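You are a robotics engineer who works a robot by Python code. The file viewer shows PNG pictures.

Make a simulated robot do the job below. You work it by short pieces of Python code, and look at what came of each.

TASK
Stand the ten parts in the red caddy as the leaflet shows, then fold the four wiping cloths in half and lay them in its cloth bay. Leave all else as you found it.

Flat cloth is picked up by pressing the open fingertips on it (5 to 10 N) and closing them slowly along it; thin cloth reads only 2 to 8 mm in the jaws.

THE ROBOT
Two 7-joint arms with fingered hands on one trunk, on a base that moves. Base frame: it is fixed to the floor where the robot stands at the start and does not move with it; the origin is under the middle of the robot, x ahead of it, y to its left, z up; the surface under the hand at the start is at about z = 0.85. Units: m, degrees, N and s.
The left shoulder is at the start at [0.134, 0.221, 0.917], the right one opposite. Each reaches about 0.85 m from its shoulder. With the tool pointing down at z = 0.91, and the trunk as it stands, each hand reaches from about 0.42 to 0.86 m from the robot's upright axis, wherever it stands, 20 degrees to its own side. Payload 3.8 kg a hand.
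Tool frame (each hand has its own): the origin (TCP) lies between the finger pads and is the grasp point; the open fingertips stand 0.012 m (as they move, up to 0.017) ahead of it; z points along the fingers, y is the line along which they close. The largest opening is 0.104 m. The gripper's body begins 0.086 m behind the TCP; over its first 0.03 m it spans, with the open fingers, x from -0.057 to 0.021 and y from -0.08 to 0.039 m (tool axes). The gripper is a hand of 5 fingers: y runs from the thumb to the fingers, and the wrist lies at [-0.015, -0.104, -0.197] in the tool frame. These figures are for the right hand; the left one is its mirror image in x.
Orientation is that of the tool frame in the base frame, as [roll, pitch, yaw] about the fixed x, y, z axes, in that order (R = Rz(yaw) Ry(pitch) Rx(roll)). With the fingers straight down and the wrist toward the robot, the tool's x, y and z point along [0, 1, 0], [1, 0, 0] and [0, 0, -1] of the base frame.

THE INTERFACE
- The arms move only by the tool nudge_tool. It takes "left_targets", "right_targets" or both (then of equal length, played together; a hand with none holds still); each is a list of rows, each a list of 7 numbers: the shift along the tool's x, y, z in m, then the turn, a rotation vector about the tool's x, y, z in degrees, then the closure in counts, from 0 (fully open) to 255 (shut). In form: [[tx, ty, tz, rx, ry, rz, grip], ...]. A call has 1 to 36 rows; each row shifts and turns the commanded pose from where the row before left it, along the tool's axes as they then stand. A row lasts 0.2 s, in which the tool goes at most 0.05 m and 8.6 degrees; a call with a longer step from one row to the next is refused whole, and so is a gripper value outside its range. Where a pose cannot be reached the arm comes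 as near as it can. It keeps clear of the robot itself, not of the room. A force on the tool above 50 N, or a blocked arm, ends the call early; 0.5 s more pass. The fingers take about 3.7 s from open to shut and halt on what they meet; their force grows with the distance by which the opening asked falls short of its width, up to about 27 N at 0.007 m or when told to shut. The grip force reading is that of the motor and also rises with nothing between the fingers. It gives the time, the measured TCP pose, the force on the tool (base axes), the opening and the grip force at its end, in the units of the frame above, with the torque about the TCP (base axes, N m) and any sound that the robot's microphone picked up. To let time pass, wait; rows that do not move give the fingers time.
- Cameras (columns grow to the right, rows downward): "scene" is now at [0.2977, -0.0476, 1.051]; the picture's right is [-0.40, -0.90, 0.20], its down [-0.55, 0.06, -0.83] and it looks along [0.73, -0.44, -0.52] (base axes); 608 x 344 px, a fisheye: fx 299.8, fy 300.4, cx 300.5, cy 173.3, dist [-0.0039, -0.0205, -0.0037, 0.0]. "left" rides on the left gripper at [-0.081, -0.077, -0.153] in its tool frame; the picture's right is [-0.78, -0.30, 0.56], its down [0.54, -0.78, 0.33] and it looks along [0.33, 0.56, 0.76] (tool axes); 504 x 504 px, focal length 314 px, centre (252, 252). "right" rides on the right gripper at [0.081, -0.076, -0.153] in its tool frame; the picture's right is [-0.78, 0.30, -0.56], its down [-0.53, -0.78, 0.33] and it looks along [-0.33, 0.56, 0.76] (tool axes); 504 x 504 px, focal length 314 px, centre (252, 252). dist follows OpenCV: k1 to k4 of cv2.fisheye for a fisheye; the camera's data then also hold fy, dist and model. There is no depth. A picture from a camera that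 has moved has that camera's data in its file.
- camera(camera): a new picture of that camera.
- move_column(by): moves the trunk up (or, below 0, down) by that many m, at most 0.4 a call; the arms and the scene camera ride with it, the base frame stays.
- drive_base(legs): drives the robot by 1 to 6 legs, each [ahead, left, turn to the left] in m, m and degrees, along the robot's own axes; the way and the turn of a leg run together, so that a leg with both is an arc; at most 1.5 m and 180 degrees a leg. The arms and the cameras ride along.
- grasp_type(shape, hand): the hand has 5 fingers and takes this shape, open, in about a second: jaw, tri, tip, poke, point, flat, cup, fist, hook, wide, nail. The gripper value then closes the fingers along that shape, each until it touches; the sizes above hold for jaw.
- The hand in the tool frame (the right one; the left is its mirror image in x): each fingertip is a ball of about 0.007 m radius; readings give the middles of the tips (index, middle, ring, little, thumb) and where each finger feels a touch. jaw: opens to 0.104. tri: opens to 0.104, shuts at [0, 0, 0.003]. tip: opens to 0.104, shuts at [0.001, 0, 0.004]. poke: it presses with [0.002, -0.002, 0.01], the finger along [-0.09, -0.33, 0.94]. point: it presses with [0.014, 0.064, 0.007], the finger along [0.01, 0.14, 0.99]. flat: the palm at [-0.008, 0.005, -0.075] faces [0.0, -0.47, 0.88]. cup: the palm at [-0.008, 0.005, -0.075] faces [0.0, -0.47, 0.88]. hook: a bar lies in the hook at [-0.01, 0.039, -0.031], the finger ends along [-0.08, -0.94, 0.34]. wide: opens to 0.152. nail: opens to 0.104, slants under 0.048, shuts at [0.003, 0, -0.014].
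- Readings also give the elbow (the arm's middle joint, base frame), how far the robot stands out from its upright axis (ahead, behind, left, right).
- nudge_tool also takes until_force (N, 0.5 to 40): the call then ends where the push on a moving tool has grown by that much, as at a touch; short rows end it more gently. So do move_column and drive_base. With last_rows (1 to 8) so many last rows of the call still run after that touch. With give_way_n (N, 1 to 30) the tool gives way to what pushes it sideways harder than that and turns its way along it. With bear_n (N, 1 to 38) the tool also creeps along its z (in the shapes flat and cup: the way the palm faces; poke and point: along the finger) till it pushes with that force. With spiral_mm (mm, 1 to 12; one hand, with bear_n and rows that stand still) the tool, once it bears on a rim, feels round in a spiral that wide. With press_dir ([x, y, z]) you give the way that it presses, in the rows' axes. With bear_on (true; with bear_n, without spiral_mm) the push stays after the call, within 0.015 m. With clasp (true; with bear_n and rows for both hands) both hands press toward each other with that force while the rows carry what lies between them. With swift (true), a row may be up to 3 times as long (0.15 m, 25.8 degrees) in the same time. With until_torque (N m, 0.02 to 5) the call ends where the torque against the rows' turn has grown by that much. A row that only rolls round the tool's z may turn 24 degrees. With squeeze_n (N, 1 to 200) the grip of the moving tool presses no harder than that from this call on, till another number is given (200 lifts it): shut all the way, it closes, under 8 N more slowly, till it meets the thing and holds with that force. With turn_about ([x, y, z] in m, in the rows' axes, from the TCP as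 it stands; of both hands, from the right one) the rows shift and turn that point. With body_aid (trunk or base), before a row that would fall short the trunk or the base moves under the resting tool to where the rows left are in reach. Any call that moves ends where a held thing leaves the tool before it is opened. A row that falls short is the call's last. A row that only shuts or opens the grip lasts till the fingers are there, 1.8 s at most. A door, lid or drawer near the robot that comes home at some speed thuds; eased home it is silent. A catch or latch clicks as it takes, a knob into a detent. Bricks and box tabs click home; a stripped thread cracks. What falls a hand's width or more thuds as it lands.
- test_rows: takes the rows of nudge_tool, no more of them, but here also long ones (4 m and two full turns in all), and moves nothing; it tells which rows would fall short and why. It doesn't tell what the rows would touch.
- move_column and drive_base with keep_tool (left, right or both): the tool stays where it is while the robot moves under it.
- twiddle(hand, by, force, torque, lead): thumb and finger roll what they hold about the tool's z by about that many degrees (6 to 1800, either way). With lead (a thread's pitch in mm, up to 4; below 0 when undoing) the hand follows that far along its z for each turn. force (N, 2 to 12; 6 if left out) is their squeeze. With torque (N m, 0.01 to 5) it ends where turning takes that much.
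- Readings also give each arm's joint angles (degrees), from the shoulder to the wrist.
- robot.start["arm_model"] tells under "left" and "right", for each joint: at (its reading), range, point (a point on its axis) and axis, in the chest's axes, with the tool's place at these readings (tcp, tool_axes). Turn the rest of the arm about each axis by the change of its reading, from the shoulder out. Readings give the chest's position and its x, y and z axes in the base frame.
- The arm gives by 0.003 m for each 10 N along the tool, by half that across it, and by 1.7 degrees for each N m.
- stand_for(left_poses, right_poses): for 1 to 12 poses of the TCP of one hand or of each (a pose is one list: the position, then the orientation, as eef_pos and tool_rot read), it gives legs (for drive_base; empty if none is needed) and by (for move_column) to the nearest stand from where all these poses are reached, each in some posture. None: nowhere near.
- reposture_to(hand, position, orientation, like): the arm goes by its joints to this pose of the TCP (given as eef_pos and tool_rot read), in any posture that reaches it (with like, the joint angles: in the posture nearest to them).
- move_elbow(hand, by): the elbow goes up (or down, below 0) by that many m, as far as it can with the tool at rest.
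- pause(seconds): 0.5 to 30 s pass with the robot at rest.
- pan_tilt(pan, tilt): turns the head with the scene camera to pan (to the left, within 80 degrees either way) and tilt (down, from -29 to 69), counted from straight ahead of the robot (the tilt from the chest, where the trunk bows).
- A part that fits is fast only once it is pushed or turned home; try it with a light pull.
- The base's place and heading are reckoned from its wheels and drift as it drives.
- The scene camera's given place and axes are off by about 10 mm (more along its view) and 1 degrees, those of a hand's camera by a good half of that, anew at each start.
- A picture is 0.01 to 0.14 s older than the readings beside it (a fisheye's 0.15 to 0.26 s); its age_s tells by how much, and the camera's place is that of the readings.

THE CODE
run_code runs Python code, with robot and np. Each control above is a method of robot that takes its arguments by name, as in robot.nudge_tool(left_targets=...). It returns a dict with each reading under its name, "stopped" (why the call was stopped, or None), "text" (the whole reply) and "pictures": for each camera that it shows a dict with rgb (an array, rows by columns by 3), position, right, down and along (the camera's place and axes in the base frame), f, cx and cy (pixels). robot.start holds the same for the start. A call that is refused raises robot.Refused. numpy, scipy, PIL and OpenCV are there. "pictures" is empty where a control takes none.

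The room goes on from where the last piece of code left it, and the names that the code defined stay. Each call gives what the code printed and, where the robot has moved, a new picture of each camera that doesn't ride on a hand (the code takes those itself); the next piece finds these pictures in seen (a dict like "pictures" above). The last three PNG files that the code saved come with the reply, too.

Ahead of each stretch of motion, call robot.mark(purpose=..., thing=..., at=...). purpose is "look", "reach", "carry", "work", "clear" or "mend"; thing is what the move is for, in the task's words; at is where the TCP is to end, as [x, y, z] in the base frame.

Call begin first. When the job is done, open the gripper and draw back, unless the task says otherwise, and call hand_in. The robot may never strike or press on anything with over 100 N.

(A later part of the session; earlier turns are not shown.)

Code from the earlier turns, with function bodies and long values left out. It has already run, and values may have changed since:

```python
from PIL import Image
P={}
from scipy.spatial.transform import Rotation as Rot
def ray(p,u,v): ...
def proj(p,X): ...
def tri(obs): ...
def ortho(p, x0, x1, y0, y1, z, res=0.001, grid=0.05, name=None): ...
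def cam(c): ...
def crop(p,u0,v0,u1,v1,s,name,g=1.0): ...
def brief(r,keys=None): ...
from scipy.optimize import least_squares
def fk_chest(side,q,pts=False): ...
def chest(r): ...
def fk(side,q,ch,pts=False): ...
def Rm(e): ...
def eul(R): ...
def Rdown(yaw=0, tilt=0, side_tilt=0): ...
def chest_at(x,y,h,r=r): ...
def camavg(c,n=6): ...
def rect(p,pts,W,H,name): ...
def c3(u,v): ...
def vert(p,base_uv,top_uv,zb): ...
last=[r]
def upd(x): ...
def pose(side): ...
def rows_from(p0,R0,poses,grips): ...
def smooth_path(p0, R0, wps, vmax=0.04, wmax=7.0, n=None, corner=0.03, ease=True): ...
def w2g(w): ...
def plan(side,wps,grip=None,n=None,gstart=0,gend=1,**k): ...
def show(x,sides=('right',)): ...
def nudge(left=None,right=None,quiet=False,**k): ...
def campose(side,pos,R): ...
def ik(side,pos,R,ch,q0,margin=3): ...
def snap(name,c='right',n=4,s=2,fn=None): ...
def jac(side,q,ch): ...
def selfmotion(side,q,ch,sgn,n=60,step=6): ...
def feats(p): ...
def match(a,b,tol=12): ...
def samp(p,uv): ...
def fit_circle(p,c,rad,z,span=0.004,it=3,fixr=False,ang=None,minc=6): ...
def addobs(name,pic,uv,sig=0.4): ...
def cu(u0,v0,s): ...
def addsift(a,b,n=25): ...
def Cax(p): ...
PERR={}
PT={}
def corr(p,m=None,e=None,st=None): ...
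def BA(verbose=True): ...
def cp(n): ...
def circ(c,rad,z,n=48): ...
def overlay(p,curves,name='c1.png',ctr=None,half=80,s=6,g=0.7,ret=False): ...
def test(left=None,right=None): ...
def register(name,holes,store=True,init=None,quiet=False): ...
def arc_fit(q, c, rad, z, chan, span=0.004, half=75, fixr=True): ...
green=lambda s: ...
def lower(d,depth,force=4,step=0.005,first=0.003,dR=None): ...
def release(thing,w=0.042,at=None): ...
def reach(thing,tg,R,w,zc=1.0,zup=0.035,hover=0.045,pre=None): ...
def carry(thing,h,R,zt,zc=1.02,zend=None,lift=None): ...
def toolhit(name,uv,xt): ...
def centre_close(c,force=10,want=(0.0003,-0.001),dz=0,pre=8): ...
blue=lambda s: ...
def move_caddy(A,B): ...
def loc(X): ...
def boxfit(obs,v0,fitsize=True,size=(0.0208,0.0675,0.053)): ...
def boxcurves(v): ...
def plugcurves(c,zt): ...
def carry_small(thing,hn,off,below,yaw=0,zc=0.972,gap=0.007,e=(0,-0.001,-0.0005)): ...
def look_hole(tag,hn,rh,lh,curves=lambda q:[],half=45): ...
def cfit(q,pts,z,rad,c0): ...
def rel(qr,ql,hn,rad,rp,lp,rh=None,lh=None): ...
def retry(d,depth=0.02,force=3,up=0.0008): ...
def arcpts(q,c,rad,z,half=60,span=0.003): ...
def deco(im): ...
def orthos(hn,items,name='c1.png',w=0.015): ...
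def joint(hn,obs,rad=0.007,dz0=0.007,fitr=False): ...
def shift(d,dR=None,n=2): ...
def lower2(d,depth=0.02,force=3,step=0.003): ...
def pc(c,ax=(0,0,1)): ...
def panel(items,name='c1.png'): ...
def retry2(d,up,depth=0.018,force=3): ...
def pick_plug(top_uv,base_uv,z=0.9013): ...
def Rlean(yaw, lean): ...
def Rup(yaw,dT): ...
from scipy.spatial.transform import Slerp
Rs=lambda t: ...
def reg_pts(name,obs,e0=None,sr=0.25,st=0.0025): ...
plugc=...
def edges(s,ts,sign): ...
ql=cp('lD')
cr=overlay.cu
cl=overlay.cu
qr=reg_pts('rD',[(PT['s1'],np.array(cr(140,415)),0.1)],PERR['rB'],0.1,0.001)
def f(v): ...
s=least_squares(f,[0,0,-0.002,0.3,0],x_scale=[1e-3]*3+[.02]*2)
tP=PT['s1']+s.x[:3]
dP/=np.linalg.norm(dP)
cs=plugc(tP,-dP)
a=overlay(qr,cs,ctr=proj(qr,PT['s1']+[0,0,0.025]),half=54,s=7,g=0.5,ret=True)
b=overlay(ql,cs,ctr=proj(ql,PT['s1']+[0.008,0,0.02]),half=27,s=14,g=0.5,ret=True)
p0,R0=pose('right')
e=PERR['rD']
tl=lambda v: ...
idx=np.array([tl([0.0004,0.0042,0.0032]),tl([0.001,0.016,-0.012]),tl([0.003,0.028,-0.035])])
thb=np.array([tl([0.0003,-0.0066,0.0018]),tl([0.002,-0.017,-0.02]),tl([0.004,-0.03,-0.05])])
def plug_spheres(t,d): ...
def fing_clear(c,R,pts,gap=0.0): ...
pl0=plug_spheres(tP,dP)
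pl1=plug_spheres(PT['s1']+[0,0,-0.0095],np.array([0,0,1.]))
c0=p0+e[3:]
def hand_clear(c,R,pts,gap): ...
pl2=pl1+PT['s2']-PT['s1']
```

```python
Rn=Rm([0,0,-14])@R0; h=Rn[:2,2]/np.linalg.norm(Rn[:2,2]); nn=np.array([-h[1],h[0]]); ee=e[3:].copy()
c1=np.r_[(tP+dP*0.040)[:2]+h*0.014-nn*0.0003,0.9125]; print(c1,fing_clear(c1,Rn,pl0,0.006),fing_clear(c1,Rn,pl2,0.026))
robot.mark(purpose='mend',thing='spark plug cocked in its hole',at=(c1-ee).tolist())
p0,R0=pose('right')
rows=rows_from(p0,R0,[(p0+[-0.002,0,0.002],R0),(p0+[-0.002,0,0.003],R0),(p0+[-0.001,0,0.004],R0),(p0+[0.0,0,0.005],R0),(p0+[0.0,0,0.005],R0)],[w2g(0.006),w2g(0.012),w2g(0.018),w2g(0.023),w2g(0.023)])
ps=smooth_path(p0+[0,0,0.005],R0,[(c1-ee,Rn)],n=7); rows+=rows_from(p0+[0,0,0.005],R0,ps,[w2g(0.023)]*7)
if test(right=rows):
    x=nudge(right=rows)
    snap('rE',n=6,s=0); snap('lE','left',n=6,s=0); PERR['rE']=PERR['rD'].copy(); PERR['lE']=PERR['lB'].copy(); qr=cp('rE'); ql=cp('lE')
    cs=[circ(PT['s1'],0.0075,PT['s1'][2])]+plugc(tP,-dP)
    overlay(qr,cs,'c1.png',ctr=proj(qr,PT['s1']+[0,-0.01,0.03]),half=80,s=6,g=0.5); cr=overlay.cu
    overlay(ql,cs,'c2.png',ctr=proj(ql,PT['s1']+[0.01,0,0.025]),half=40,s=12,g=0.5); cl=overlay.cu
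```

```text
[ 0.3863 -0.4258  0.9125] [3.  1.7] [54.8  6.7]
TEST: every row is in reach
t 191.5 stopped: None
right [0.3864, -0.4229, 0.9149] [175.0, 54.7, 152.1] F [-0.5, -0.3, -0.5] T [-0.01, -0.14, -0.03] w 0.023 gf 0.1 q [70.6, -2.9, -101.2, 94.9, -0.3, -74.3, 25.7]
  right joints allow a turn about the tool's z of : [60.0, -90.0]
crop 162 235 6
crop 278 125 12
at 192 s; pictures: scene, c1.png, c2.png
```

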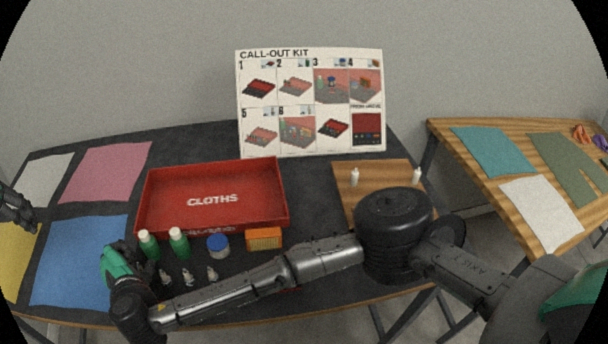

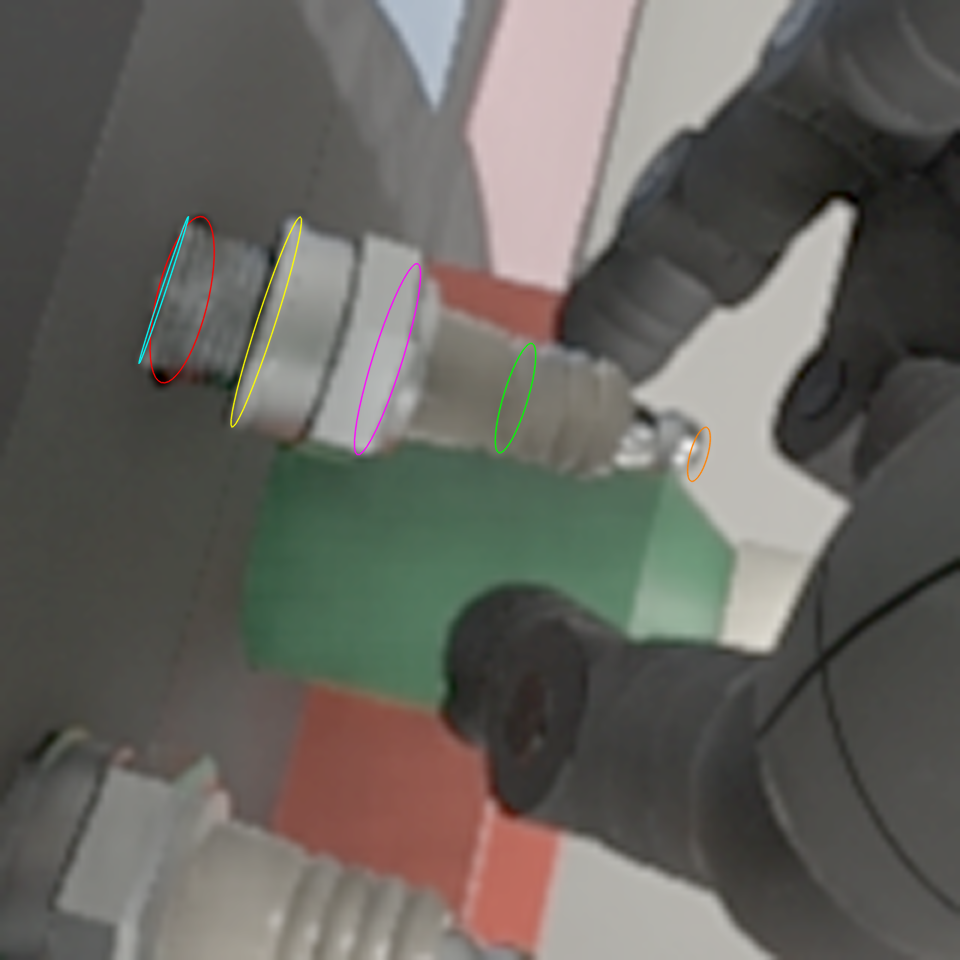

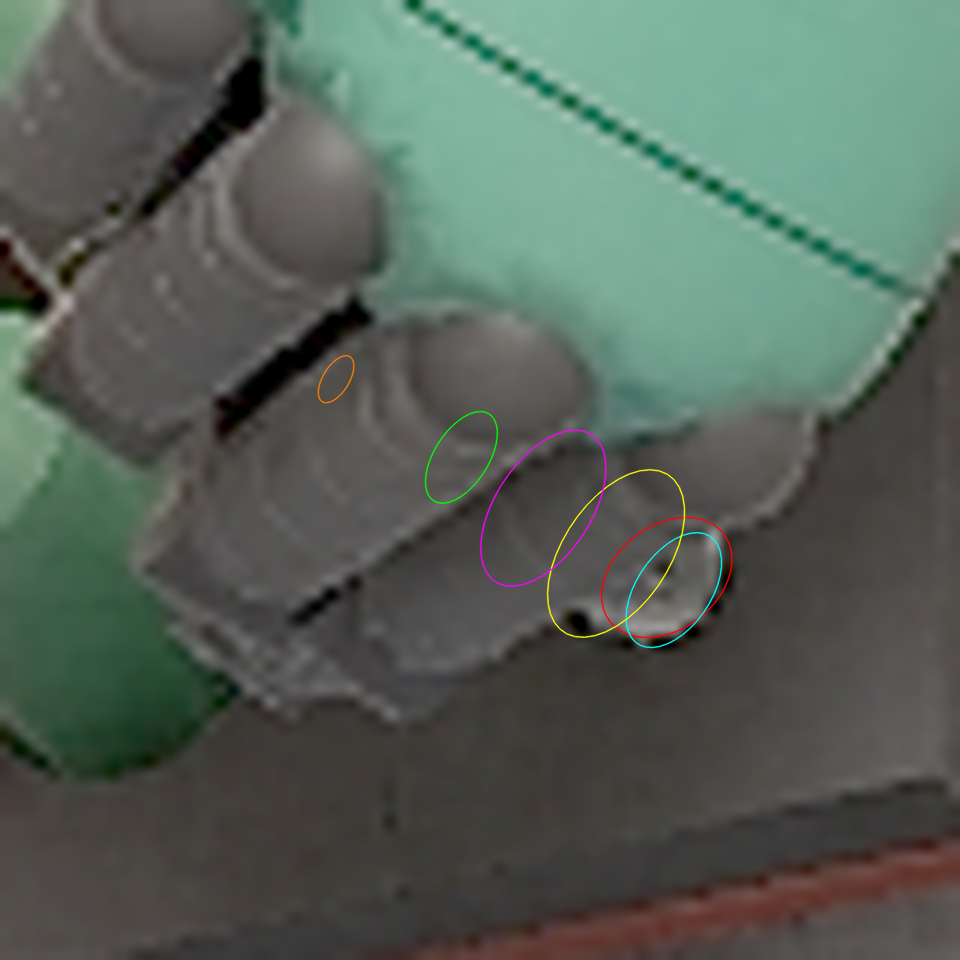

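```python
p0,R0=pose('right')
c2=np.r_[PT['s1'][:2]+h*0.0115-nn*0.0003,0.9085]; print(c2,fing_clear(c2,Rn,pl1,0.006))
g=w2g(0.003)
rows=[[0,0,0,0,0,0,g]]
x=nudge(right=rows,squeeze_n=3)
ps=[(p0+(c2-ee-p0)*t,R0) for t in np.linspace(0,1,9)[1:]]
x=nudge(right=rows_from(p0,R0,ps,[g]*8),until_force=3)
snap('rF',n=6,s=0); snap('lF','left',n=6,s=0); PERR['rF']=PERR['rD'].copy(); PERR['lF']=PERR['lB'].copy(); qr=cp('rF'); ql=cp('lF')
cs=[circ(PT['s1'],0.0075,PT['s1'][2])]+plugc(PT['s1']+[0,0,-0.0095],np.array([0,0,-1.]))[1:]
overlay(qr,cs,'c1.png',ctr=proj(qr,PT['s1']+[0,-0.01,0.03]),half=80,s=6,g=0.5); cr=overlay.cu
overlay(ql,cs,'c2.png',ctr=proj(ql,PT['s1']+[0.01,0,0.025]),half=40,s=12,g=0.5); cl=overlay.cu
```

```text
[ 0.3705 -0.4226  0.9085] [1.8 0.9]
t 193.2 stopped: None
right [0.3865, -0.4228, 0.9146] [175.0, 54.7, 152.1] F [-0.6, -0.1, -0.5] T [-0.03, -0.14, -0.07] w 0.0045 gf 0.2 q [70.6, -2.9, -101.2, 94.9, -0.3, -74.3, 25.8]
  left_mean force : [-0.02, 0.17, -0.03]
  right_mean force : [-0.57, -0.16, -0.41]
  right joints allow a turn about the tool's z of : [60.0, -90.0]
t 195.3 stopped: None
right [0.3711, -0.4208, 0.9109] [175.1, 54.7, 152.2] F [1.0, 0.3, -0.1] T [-0.04, -0.11, -0.07] w 0.0022 gf 0.0 q [57.9, -1.9, -93.2, 96.3, -9.5, -75.4, 15.4]
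  right_touch : [[0.0019, 0.0049, 0.0019], None, None, None, [0.0021, -0.0032, 0.0007]]
  right joints allow a turn about the tool's z of : [60.0, -90.0]
crop 171 241 6
crop 278 125 12
at 195 s; pictures: scene, c1.png, c2.png
```

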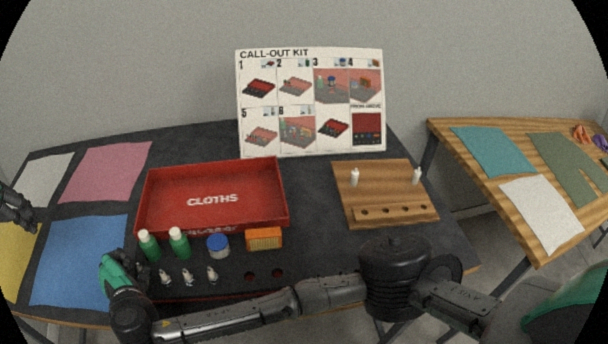

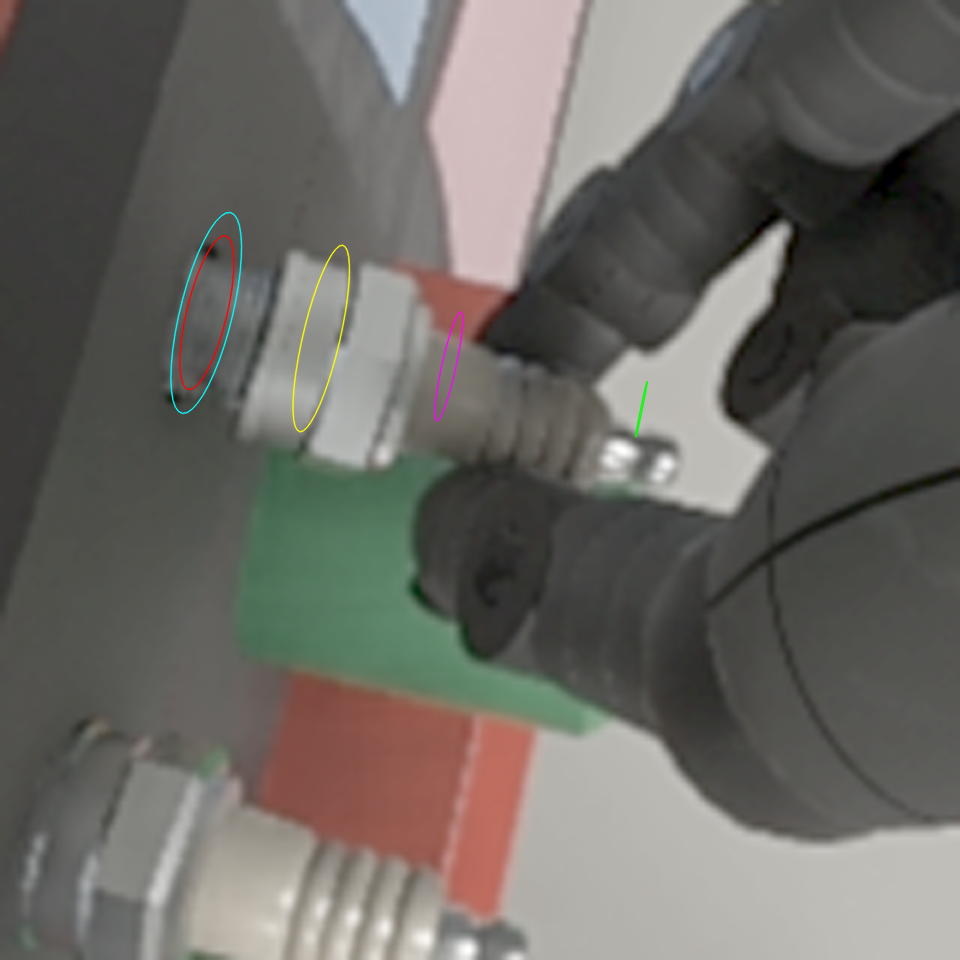

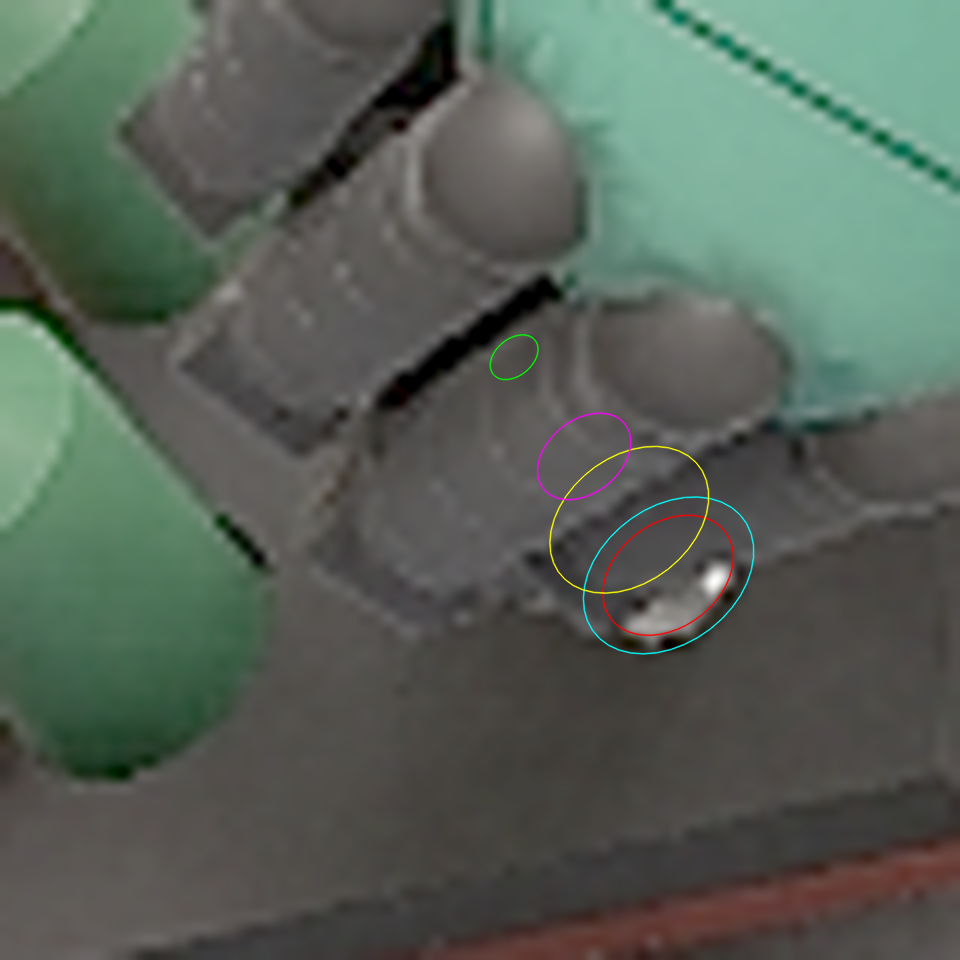

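```python
snap('rF',n=10,s=0); snap('sF','scene',n=8,s=0); qr=cp('rF')
overlay(qr,[],'c1.png',ctr=proj(qr,PT['s1']+[0,0,0.025]),half=50,s=10,g=0.45); cr=overlay.cu
crop(P['sF'],90,240,200,320,9,'c3.png',0.7)
print(last[0]['right_fingertips'])
def endpts(name):
    pass
p0,R0=pose('right'); print(p0+ee+R0@np.array([0.002,0.001,0.0013]))
```

```text
crop 197 251 10
[[0.001, 0.0096, 0.0049], [-0.0086, -0.0034, -0.0475], [-0.0249, -0.0075, -0.0554], [-0.0362, -0.0078, -0.0617], [0.0002, -0.0099, 0.0026]]
[ 0.3712 -0.422   0.9065]
at 195 s; pictures: c1.png, c3.png
```

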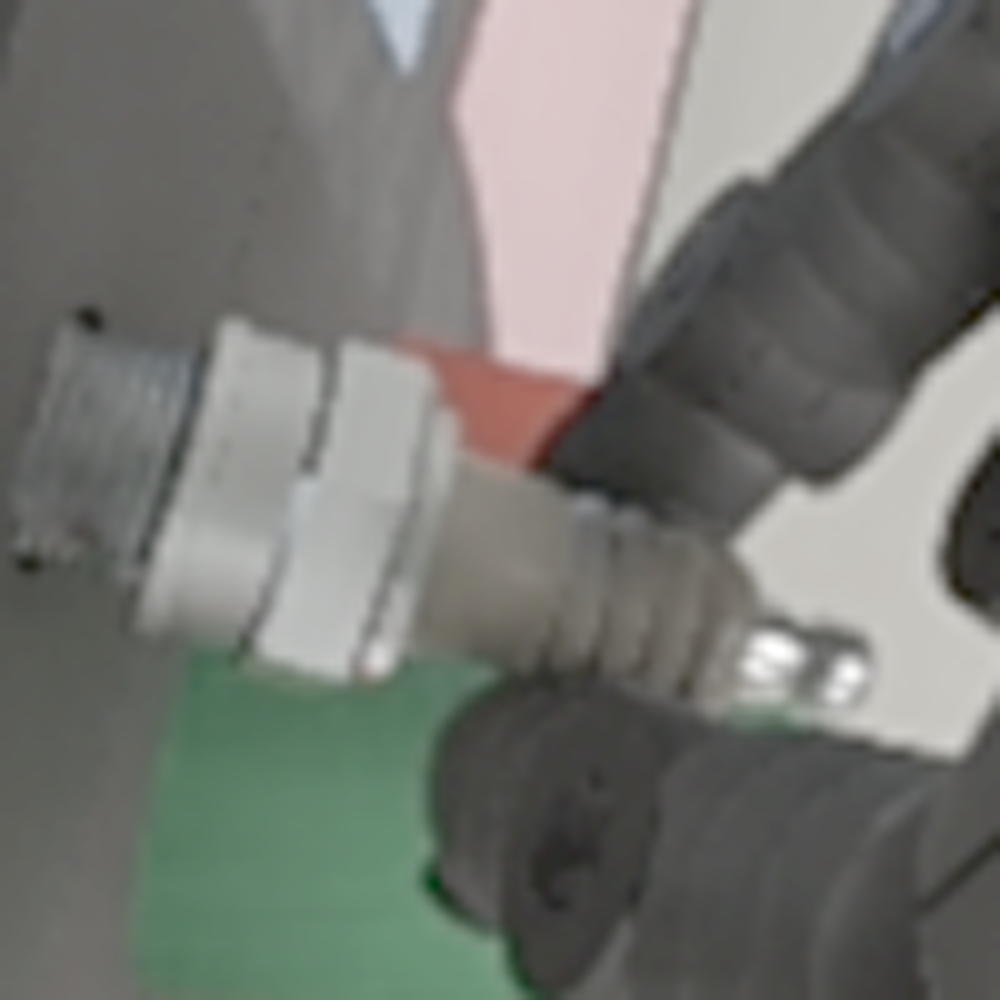

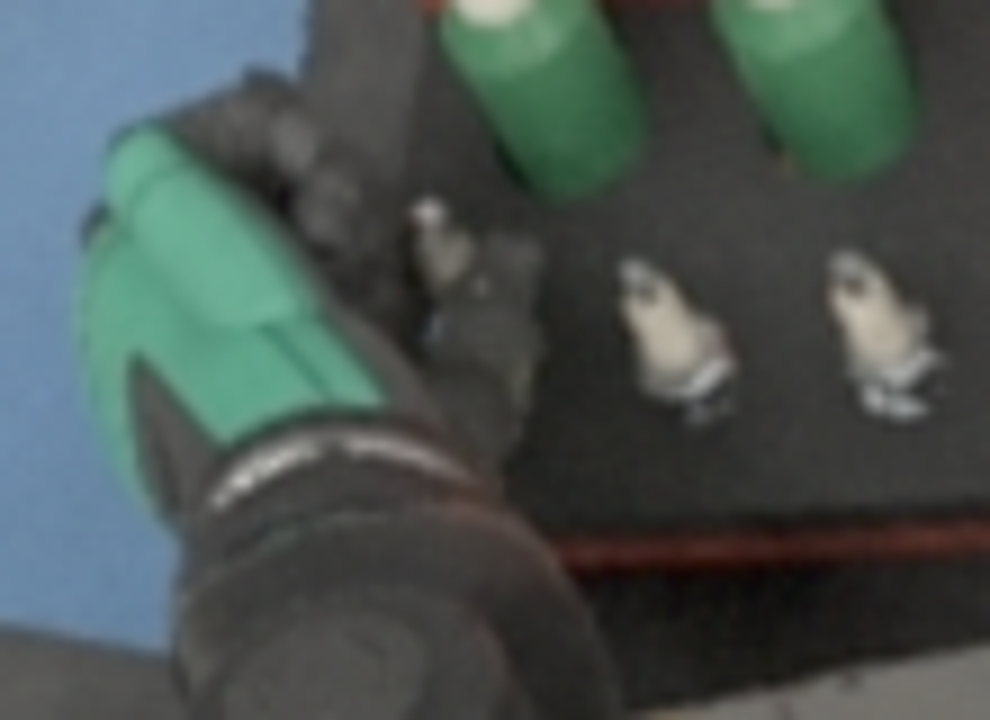

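```python
x=upd(robot.pause(seconds=0.6)); show(x); print(x['right_fingertips'])
snap('sF2','scene',n=10,s=0)
a=Image.fromarray(P['sD']['rgb'][250:290,125:175]).resize((750,600),Image.BICUBIC); b=Image.fromarray(P['sF2']['rgb'][250:290,125:175]).resize((750,600),Image.BICUBIC)
Image.fromarray(np.hstack([np.array(a),np.array(b)])).save('c1.png'); print(P['sD']['position'],P['sF2']['position'])
```

```text
t 195.9 stopped: None
right [0.3709, -0.4208, 0.9107] [175.1, 54.7, 152.2] F [0.7, 0.4, -0.3] T [-0.02, -0.11, -0.05] w 0.0059 gf 3.3 q [57.9, -1.9, -93.2, 96.3, -9.5, -75.5, 15.5]
  left_mean force : [-0.21, 0.08, 0.02]
  right_mean force : [0.79, 0.5, -0.06]
  right_touch : [[0.003, 0.0036, -0.0002], None, None, None, [0.0014, -0.0035, -0.0015]]
[[0.0015, 0.0079, 0.0044], [-0.0086, -0.0034, -0.0475], [-0.0249, -0.0075, -0.0554], [-0.0362, -0.0078, -0.0617], [0.0002, -0.0099, 0.0026]]
[ 0.0606 -0.6152  1.3442] [ 0.0607 -0.6151  1.3446]
at 196 s; pictures: scene, c1.png
```

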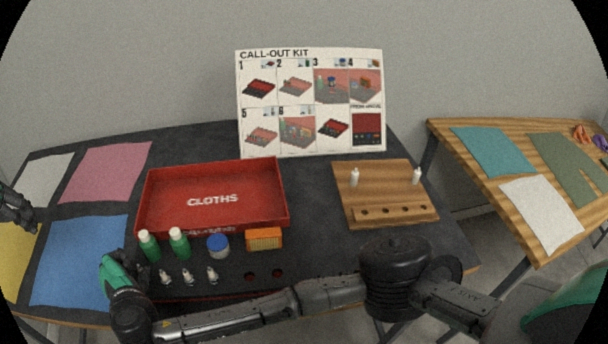

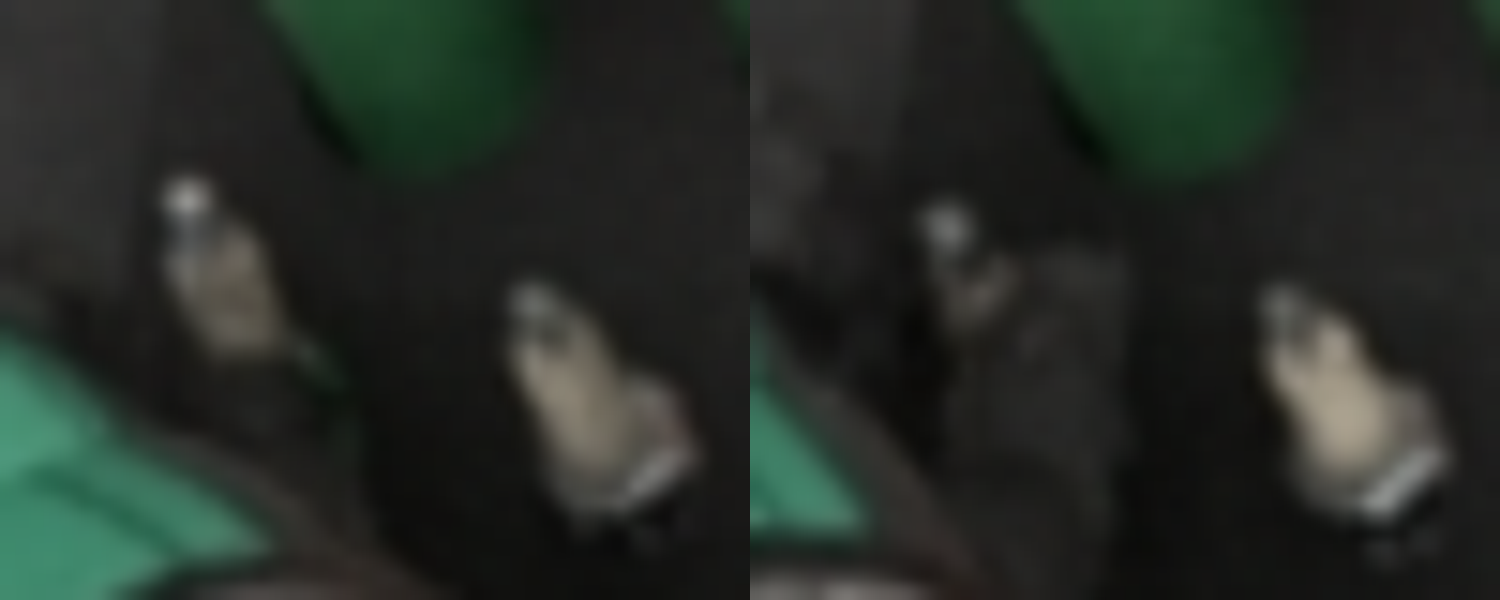

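```python
p0,R0=pose('right'); D=np.array([-0.0095,0.002,-0.0015])
ps=[(p0+D*t,R0) for t in np.linspace(0,1,7)[1:]]
x=nudge(right=rows_from(p0,R0,ps,[255]*6),until_force=4,squeeze_n=5); print(x['right_fingertips'])
snap('rG',n=8,s=0); snap('lG','left',n=6,s=0); snap('sG','scene',n=8,s=0); PERR['rG']=PERR['rD'].copy(); PERR['lG']=PERR['lB'].copy(); qr=cp('rG'); ql=cp('lG')
cs=[circ(PT['s1'],0.0075,PT['s1'][2])]+plugc(PT['s1']+[0,0,-0.0095],np.array([0,0,-1.]))[1:]
overlay(qr,cs,'c1.png',ctr=proj(qr,PT['s1']+[0,0,0.025]),half=50,s=10,g=0.45); cr=overlay.cu
overlay(ql,cs,'c2.png',ctr=proj(ql,PT['s1']+[0.01,0,0.025]),half=40,s=12,g=0.5); cl=overlay.cu
sc=lambda n:np.array(Image.fromarray((255*(P[n]['rgb'][250:290,125:175]/255)**0.7).astype(np.uint8)).resize((750,600),Image.BICUBIC))
Image.fromarray(np.hstack([sc('sF2'),sc('sG')])).save('c3.png')
```

```text
t 197.6 stopped: None
right [0.362, -0.4186, 0.9093] [174.8, 54.5, 151.9] F [0.9, -0.7, 0.4] T [-0.01, -0.13, -0.05] w 0.0028 gf 2.7 q [53.9, -2.1, -91.2, 97.0, -12.4, -75.9, 13.0]
  right_touch : [[0.0034, 0.0028, -0.0008], None, None, None, [0.0023, -0.0022, -0.0013]]
  right joints allow a turn about the tool's z of : [60.0, -90.0]
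[[0.0011, 0.007, 0.004], [-0.009, -0.0029, -0.0536], [-0.0246, -0.0061, -0.061], [-0.0367, -0.0074, -0.0669], [0.0, -0.0069, 0.0019]]
crop 200 257 10
crop 278 125 12
at 198 s; pictures: scene, c1.png, c2.png, c3.png
```

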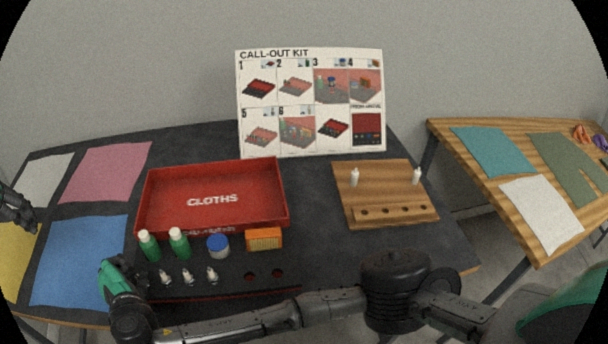

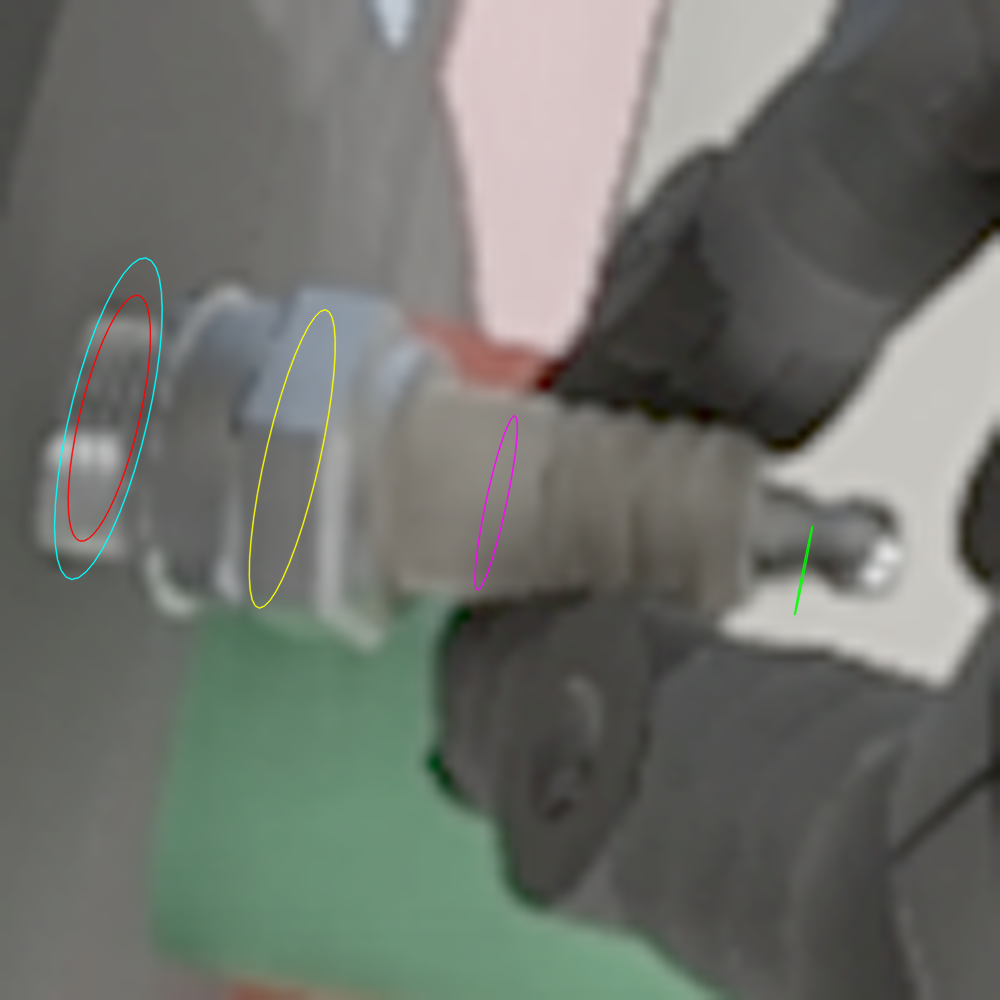

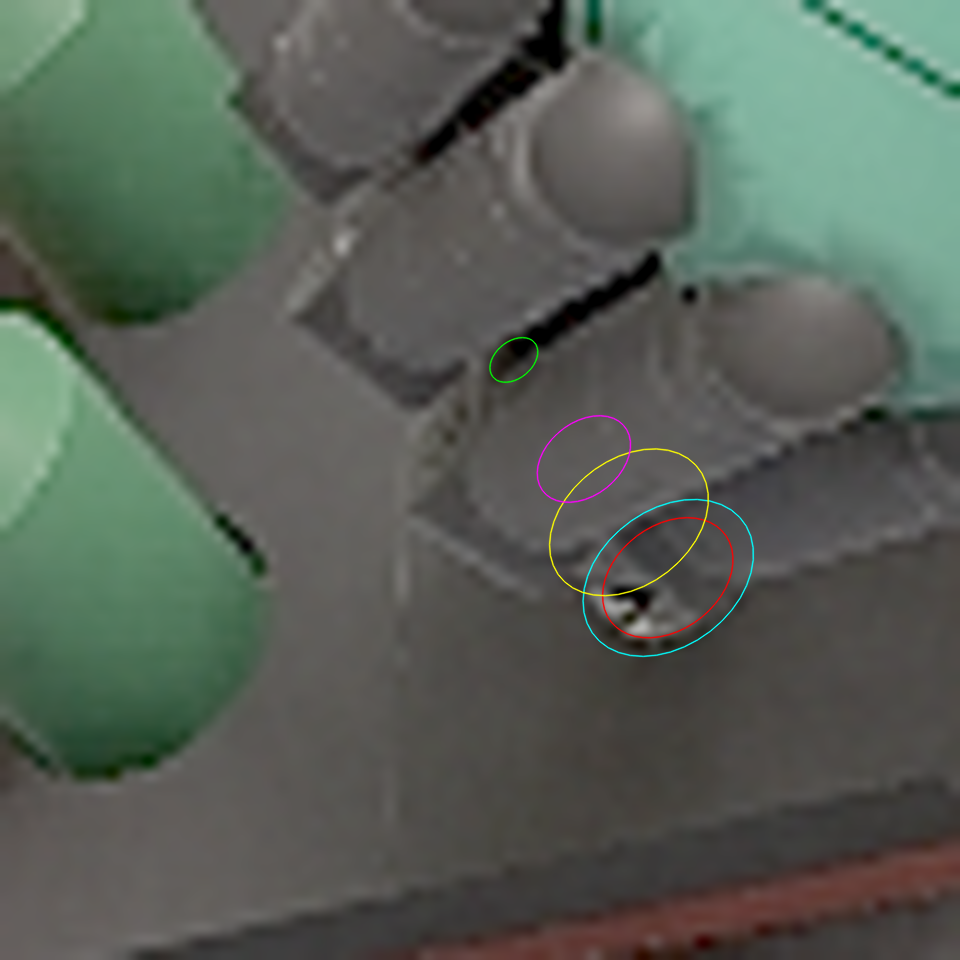

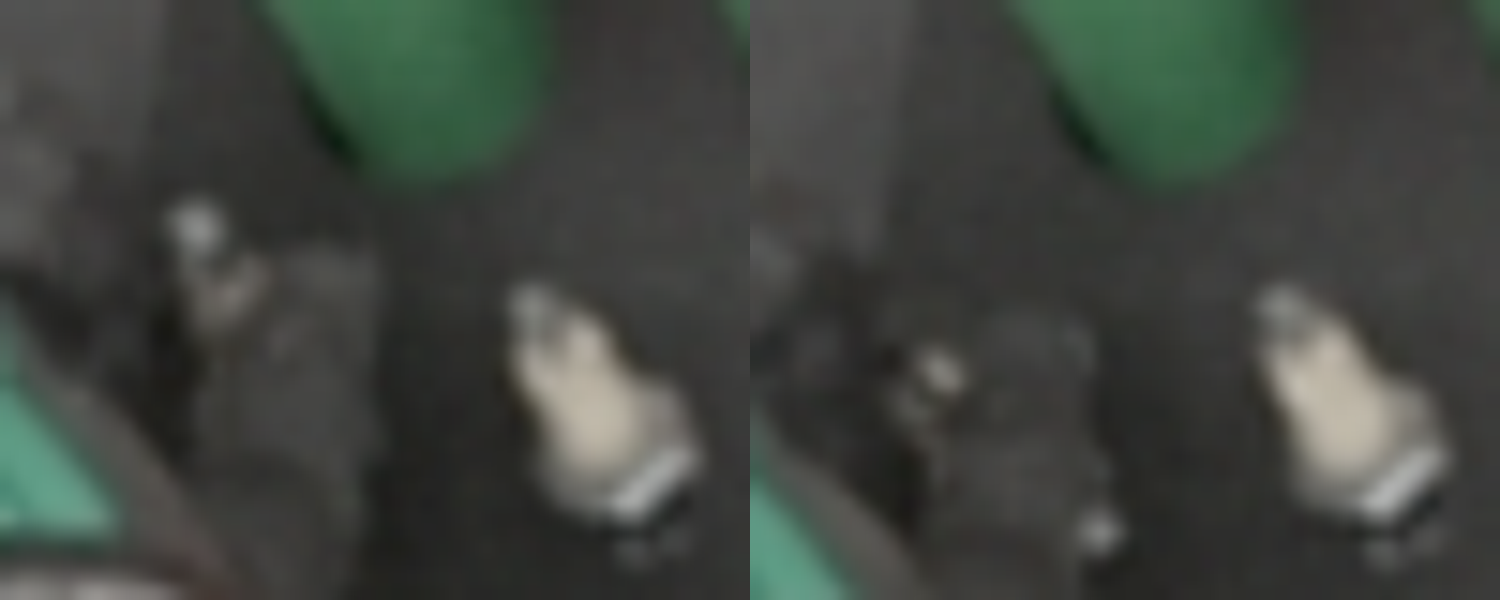

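```python
def blob(name,u,v,r=2):
    a=P[name]['rgb'].astype(float).mean(2); u0,v0=int(round(u)),int(round(v)); w=a[v0-r:v0+r+1,u0-r:u0+r+1]; w=np.clip(w-(w.max()+np.percentile(w,20))/2,0,None)
    V,U=np.mgrid[v0-r:v0+r+1,u0-r:u0+r+1]; return np.array([(U*w).sum(),(V*w).sum()])/w.sum()
bD=blob('sD',137,263); bG=blob('sG',137,274); print(bD,bG)
TD=tP+dP*0.051; sD_=cp('sD'); sG_=cp('sG'); offs=bD-proj(sD_,TD); print('scene off',offs)
qr=reg_pts('rG',[(PT['s1'],np.array(cr(92,432)),0.2)],PERR['rD'],0.1,0.001)
def f(v):
    t=PT['s1']+v[:3]; d=np.array([v[3],v[4],1.]); d/=np.linalg.norm(d)
    return np.r_[(proj(sG_,t+d*0.051)+offs-bG)/0.5,(proj(qr,t+d*0.0095)-cr(205,452))/0.5,(proj(qr,t+d*0.051)-cr(885,548))/0.7,(v[0])/0.0007,v[1]/0.0005]
s=least_squares(f,[0,0,-0.002,0,0],x_scale=[1e-3]*3+[.02]*2); print(s.x.round(4),s.fun.round(1))
tP2=PT['s1']+s.x[:3]; dP2=np.array([*s.x[3:],1.]); dP2/=np.linalg.norm(dP2); print('tilt',np.degrees(np.arccos(dP2[2])),'top',tP2+dP2*0.052)
overlay(qr,[circ(PT['s1'],0.0075,PT['s1'][2])]+plugc(tP2,-dP2),'c1.png',ctr=proj(qr,PT['s1']+[0,0,0.025]),half=50,s=10,g=0.45)
p0,R0=pose('right'); print('touch mid',p0+PERR['rG'][3:]+R0@np.array([0.003,0,-0.001]),'axis',tP2+dP2*0.031)
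```

```text
[137.0317 262.8803] [137.4123 274.4605]
scene off [-0.4256 -0.3252]
rG [-0.01  0.   -0.  ] [-0.1 -1.2 -1.2] 1.08
[ 0.0005 -0.0001 -0.0024 -0.1771  0.0455] [-6.6  0.5 -1.  -0.4 -0.2  2.5  0.8 -0.2]
tilt 10.360841575600352 top [ 0.3514 -0.4159  0.9256]
crop 199 258 10
touch mid [ 0.3596 -0.4187  0.9062] axis [ 0.3551 -0.4168  0.9049]
at 198 s; pictures: c1.png
```

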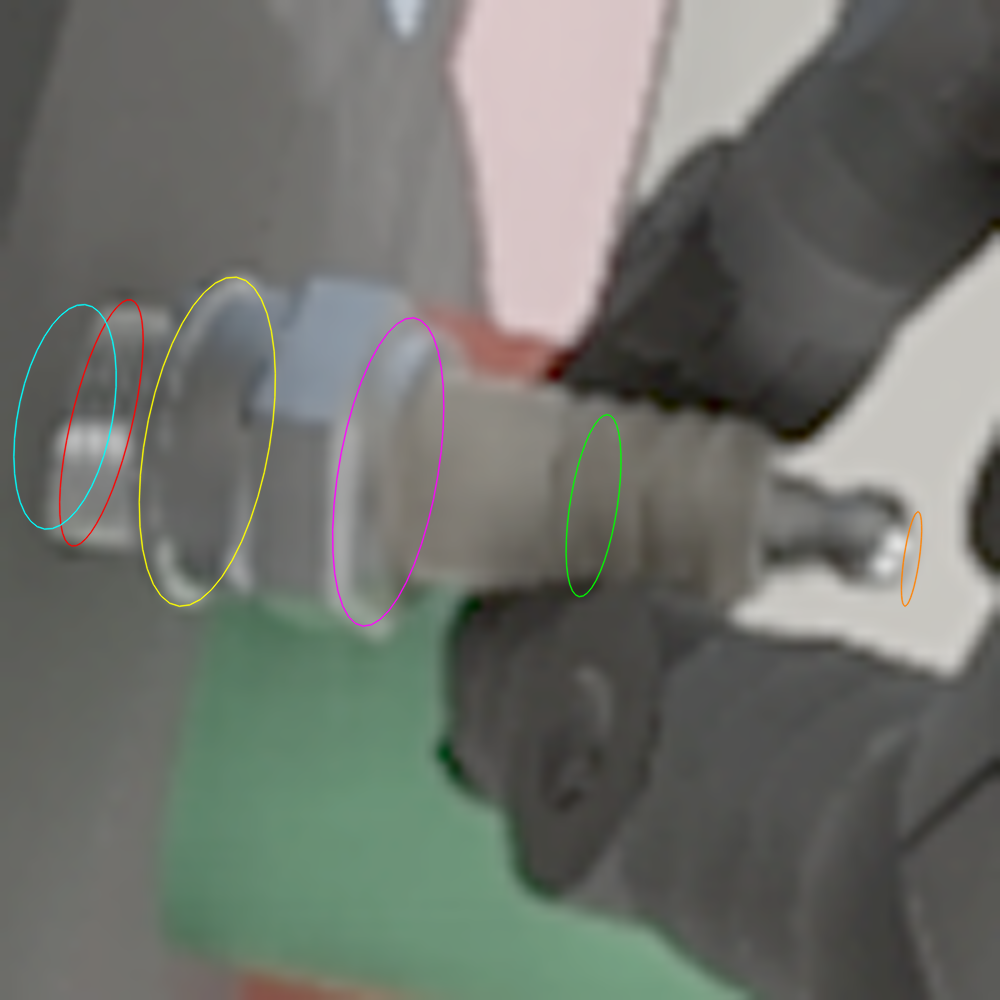

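```python
for k,p in P.items():
    if p.get('cam')=='right' and 'tcp' in p and -0.58<p['tcp'][1]<-0.39 and p['tcp'][0]<0.37:
        print(k,p['tcp'],eul(p['R']).round(0),'tips',p['tips'][0],p['tips'][4],(PERR[k][3:]*1000).round(1) if k in PERR else '')
```

```text
r29 [ 0.3587 -0.4179  0.9293] [180.  -0.  90.] tips [0.0007 0.0093 0.0041] [-0.0005 -0.0085  0.0016] [-0.1 -1.7 -0.3]
r30 [ 0.3586 -0.4182  0.9181] [180.  -0.  90.] tips [0.0007 0.0093 0.0041] [ 0.0011 -0.0095  0.0024] [ 0.2 -1.7 -0.7]
r31 [ 0.3591 -0.4168  0.918 ] [180.  -0.  90.] tips [0.0007 0.0093 0.0041] [ 0.0011 -0.0095  0.0024] [ 0.2 -1.7 -0.7]
r32 [ 0.3593 -0.4175  0.9182] [180.  -0.  90.] tips [0.0007 0.0093 0.0041] [-0.0003 -0.0082  0.0032] [ 0.2 -1.7 -0.7]
r33 [ 0.359  -0.4193  0.9174] [180.  -0.  90.] tips [0.0007 0.0093 0.0041] [ 0.0014 -0.009   0.0026] [ 0.2 -1.7 -0.7]
r34 [ 0.3609 -0.4185  0.9181] [180.  -0.  90.] tips [0.0007 0.0093 0.0041] [ 0.0014 -0.009   0.0026] [ 0.2 -1.7 -0.7]
r35 [ 0.3611 -0.4189  0.917 ] [180.  -0.  90.] tips [0.0021 0.0049 0.0055] [ 0.0001 -0.0066  0.003 ] [ 0.2 -1.7 -0.7]
r39 [ 0.3523 -0.4625  0.9229] [180.  -0. 108.] tips [0.0024 0.0089 0.0038] [ 0.0009 -0.0101  0.0026] [ 0.3 -0.5  0.1]
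r40 [ 0.3564 -0.4636  0.9183] [180.  -0. 108.] tips [0.0024 0.0089 0.0038] [ 0.0009 -0.0101  0.0026] [ 0.2 -0.5  0.1]
r41 [ 0.3563 -0.4643  0.9128] [180.  -0. 108.] tips [0.0024 0.0089 0.0038] [ 0.001  -0.0105  0.0027] [ 0.1 -0.7  0.3]
r42 [ 0.3544 -0.4652  0.9113] [180.  -0. 108.] tips [0.0024 0.0089 0.0038] [ 0.001  -0.0105  0.0027] [ 0.  -0.5  0.2]
r43 [ 0.3552 -0.4654  0.9046] [180.  -0. 108.] tips [0.0024 0.0089 0.0038] [ 0.001  -0.0105  0.0027] [ 0.1 -0.3  0.1]
r45 [ 0.3488 -0.5088  0.9207] [180.  -0. 108.] tips [0.0008 0.0073 0.0044] [ 0.0017 -0.0119  0.0026] [-0.2 -0.4  0.6]
r46 [ 0.3498 -0.5098  0.9159] [180.  -0. 108.] tips [0.0008 0.0073 0.0044] [ 0.0017 -0.0119  0.0026] [-0.  -0.4 -0.2]
r47 [ 0.349  -0.5099  0.9123] [180.  -0. 108.] tips [0.0008 0.0075 0.0039] [ 0.     -0.0119  0.0033] [-0.3 -0.5  0.1]
r48 [ 0.3494 -0.5096  0.9104] [180.  -0. 108.] tips [0.0008 0.0075 0.0039] [ 0.0006 -0.0105  0.0027] [-0.1 -0.2 -0.1]
r49 [ 0.3499 -0.5092  0.9056] [180.  -0. 108.] tips [0.0008 0.0075 0.0039] [ 0.0006 -0.0105  0.0027] [-0.3 -1.   0.9]
r50 [ 0.3496 -0.5092  0.9017] [180.  -0. 108.] tips [0.0008 0.0075 0.0039] [ 0.0006 -0.0105  0.0027] [-0.2 -0.4  0.3]
r52 [ 0.3442 -0.554   0.9166] [-180.    0.  125.] tips [0.0017 0.0089 0.004 ] [-0.0002 -0.0102  0.0031] [-0.2  0.2 -0.3]
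r53 [ 0.3428 -0.5546  0.9032] [-180.    0.  125.] tips [0.0017 0.0089 0.004 ] [ 0.0009 -0.0105  0.004 ] [-0.4  0.3 -0.1]
rB [ 0.3555 -0.4173  0.9198] [175.  48. 166.] tips [0.0019 0.0082 0.0043] [ 0.0002 -0.01    0.0031] [-0.4 -2.1 -2.3]
rC [ 0.3552 -0.4157  0.9162] [175.  54. 166.] tips [0.0027 0.0092 0.0047] [ 0.0002 -0.01    0.0031] [-0.4 -2.1 -2.3]
rD [ 0.356  -0.4141  0.9095] [175.  55. 166.] tips [0.0004 0.0042 0.0032] [ 0.0003 -0.0066  0.0018] [-0.3 -2.3 -2. ]
rG [ 0.362  -0.4186  0.9093] [175.  55. 152.] tips [0.0011 0.007  0.004 ] [ 0.     -0.0069  0.0019] [-0.1 -1.2 -1.2]
at 198 s; pictures: none, as the robot has not moved
```

```python
p0,R0=pose('right'); Rv=Rdown(35); c=tP2+dP2*0.033; tg=np.r_[c[:2],0.9115]-Rv@np.array([0.001,-0.0005,0])
plA=plug_spheres(tP2,dP2); sl=Slerp([0,1],Rot.from_matrix([R0,Rv]))
wps=[((p0+tg)/2+[0,0,0.004],sl(0.5).as_matrix()),(tg,Rv)]
ps=smooth_path(p0,R0,wps,corner=0.02); print(len(ps))
for p,Rr in ps: print(p.round(4),fing_clear(p+[0,-0.001,-0.001],Rr,plA,0.028),fing_clear(p,Rr,pl2,0.028)[1],hand_clear(p,Rr,pl2,0.028))
g=w2g(0.025)
rows=[[0,0,0,0,0,0,g]]+rows_from(p0,R0,ps,[g]*len(ps))
if test(right=rows):
    robot.mark(purpose='mend',thing='spark plug cocked in its hole',at=tg.tolist())
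    x=nudge(right=rows)
    qr,ql=look_hole('H','s1',['f1','f2'],['f1','f2'],curves=lambda q:plugc(tP2,-dP2)) if False else (None,None)
    snap('rH',n=8,s=2); snap('lH','left',n=8,s=0); PERR['lH']=PERR['lB'].copy(); qr=cp('rH'); ql=cp('lH')
    cs=[circ(PT['s1'],0.0075,PT['s1'][2])]+plugc(tP2,-dP2)
    overlay(qr,cs,'c1.png',ctr=proj(qr,PT['s1']+[0,0,0.025]),half=60,s=8,g=0.5); cr=overlay.cu
    overlay(ql,cs,'c2.png',ctr=proj(ql,PT['s1']+[0.0,0,0.025]),half=32,s=15,g=0.5); cl=overlay.cu
```

```text
13
[ 0.3619 -0.4186  0.9095] [8.2 8.9] 13.3 41.5
[ 0.3616 -0.4185  0.91  ] [8.6 8.9] 13.7 42.7
[ 0.361  -0.4184  0.9109] [8.6 8.7] 14.3 44.2
[ 0.3604 -0.4183  0.9119] [8.5 8.3] 15.2 45.6
[ 0.3598 -0.4181  0.9129] [8.4 7.9] 16.3 47.0
[ 0.3592 -0.418   0.9139] [8.3 7.6] 17.4 48.3
[ 0.3586 -0.4179  0.9141] [8.  7.4] 18.7 49.1
[ 0.3579 -0.4177  0.9135] [7.5 7.3] 20.1 49.3
[ 0.3573 -0.4176  0.913 ] [7.1 7.4] 21.5 49.1
[ 0.3567 -0.4175  0.9124] [6.5 7.5] 23.0 48.7
[ 0.3562 -0.4174  0.9119] [6.  7.7] 24.3 48.2
[ 0.3558 -0.4173  0.9116] [5.7 7.9] 25.1 47.7
[ 0.3557 -0.4173  0.9115] [5.6 7.9] 25.3 47.5
TEST: every row is in reach
t 201.8 stopped: None
right [0.3548, -0.4166, 0.9111] [179.9, -0.2, 125.0] F [-0.2, 0.1, 0.0] T [-0.01, -0.02, -0.02] w 0.0269 gf 0.1 q [57.5, -0.6, -73.8, 92.7, 28.1, -76.7, 41.6]
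  right joints allow a turn about the tool's z of : [50.0, -100.0]
crop 196 254 8
crop 293 130 15
at 202 s; pictures: scene, right.png, c1.png, c2.png
```

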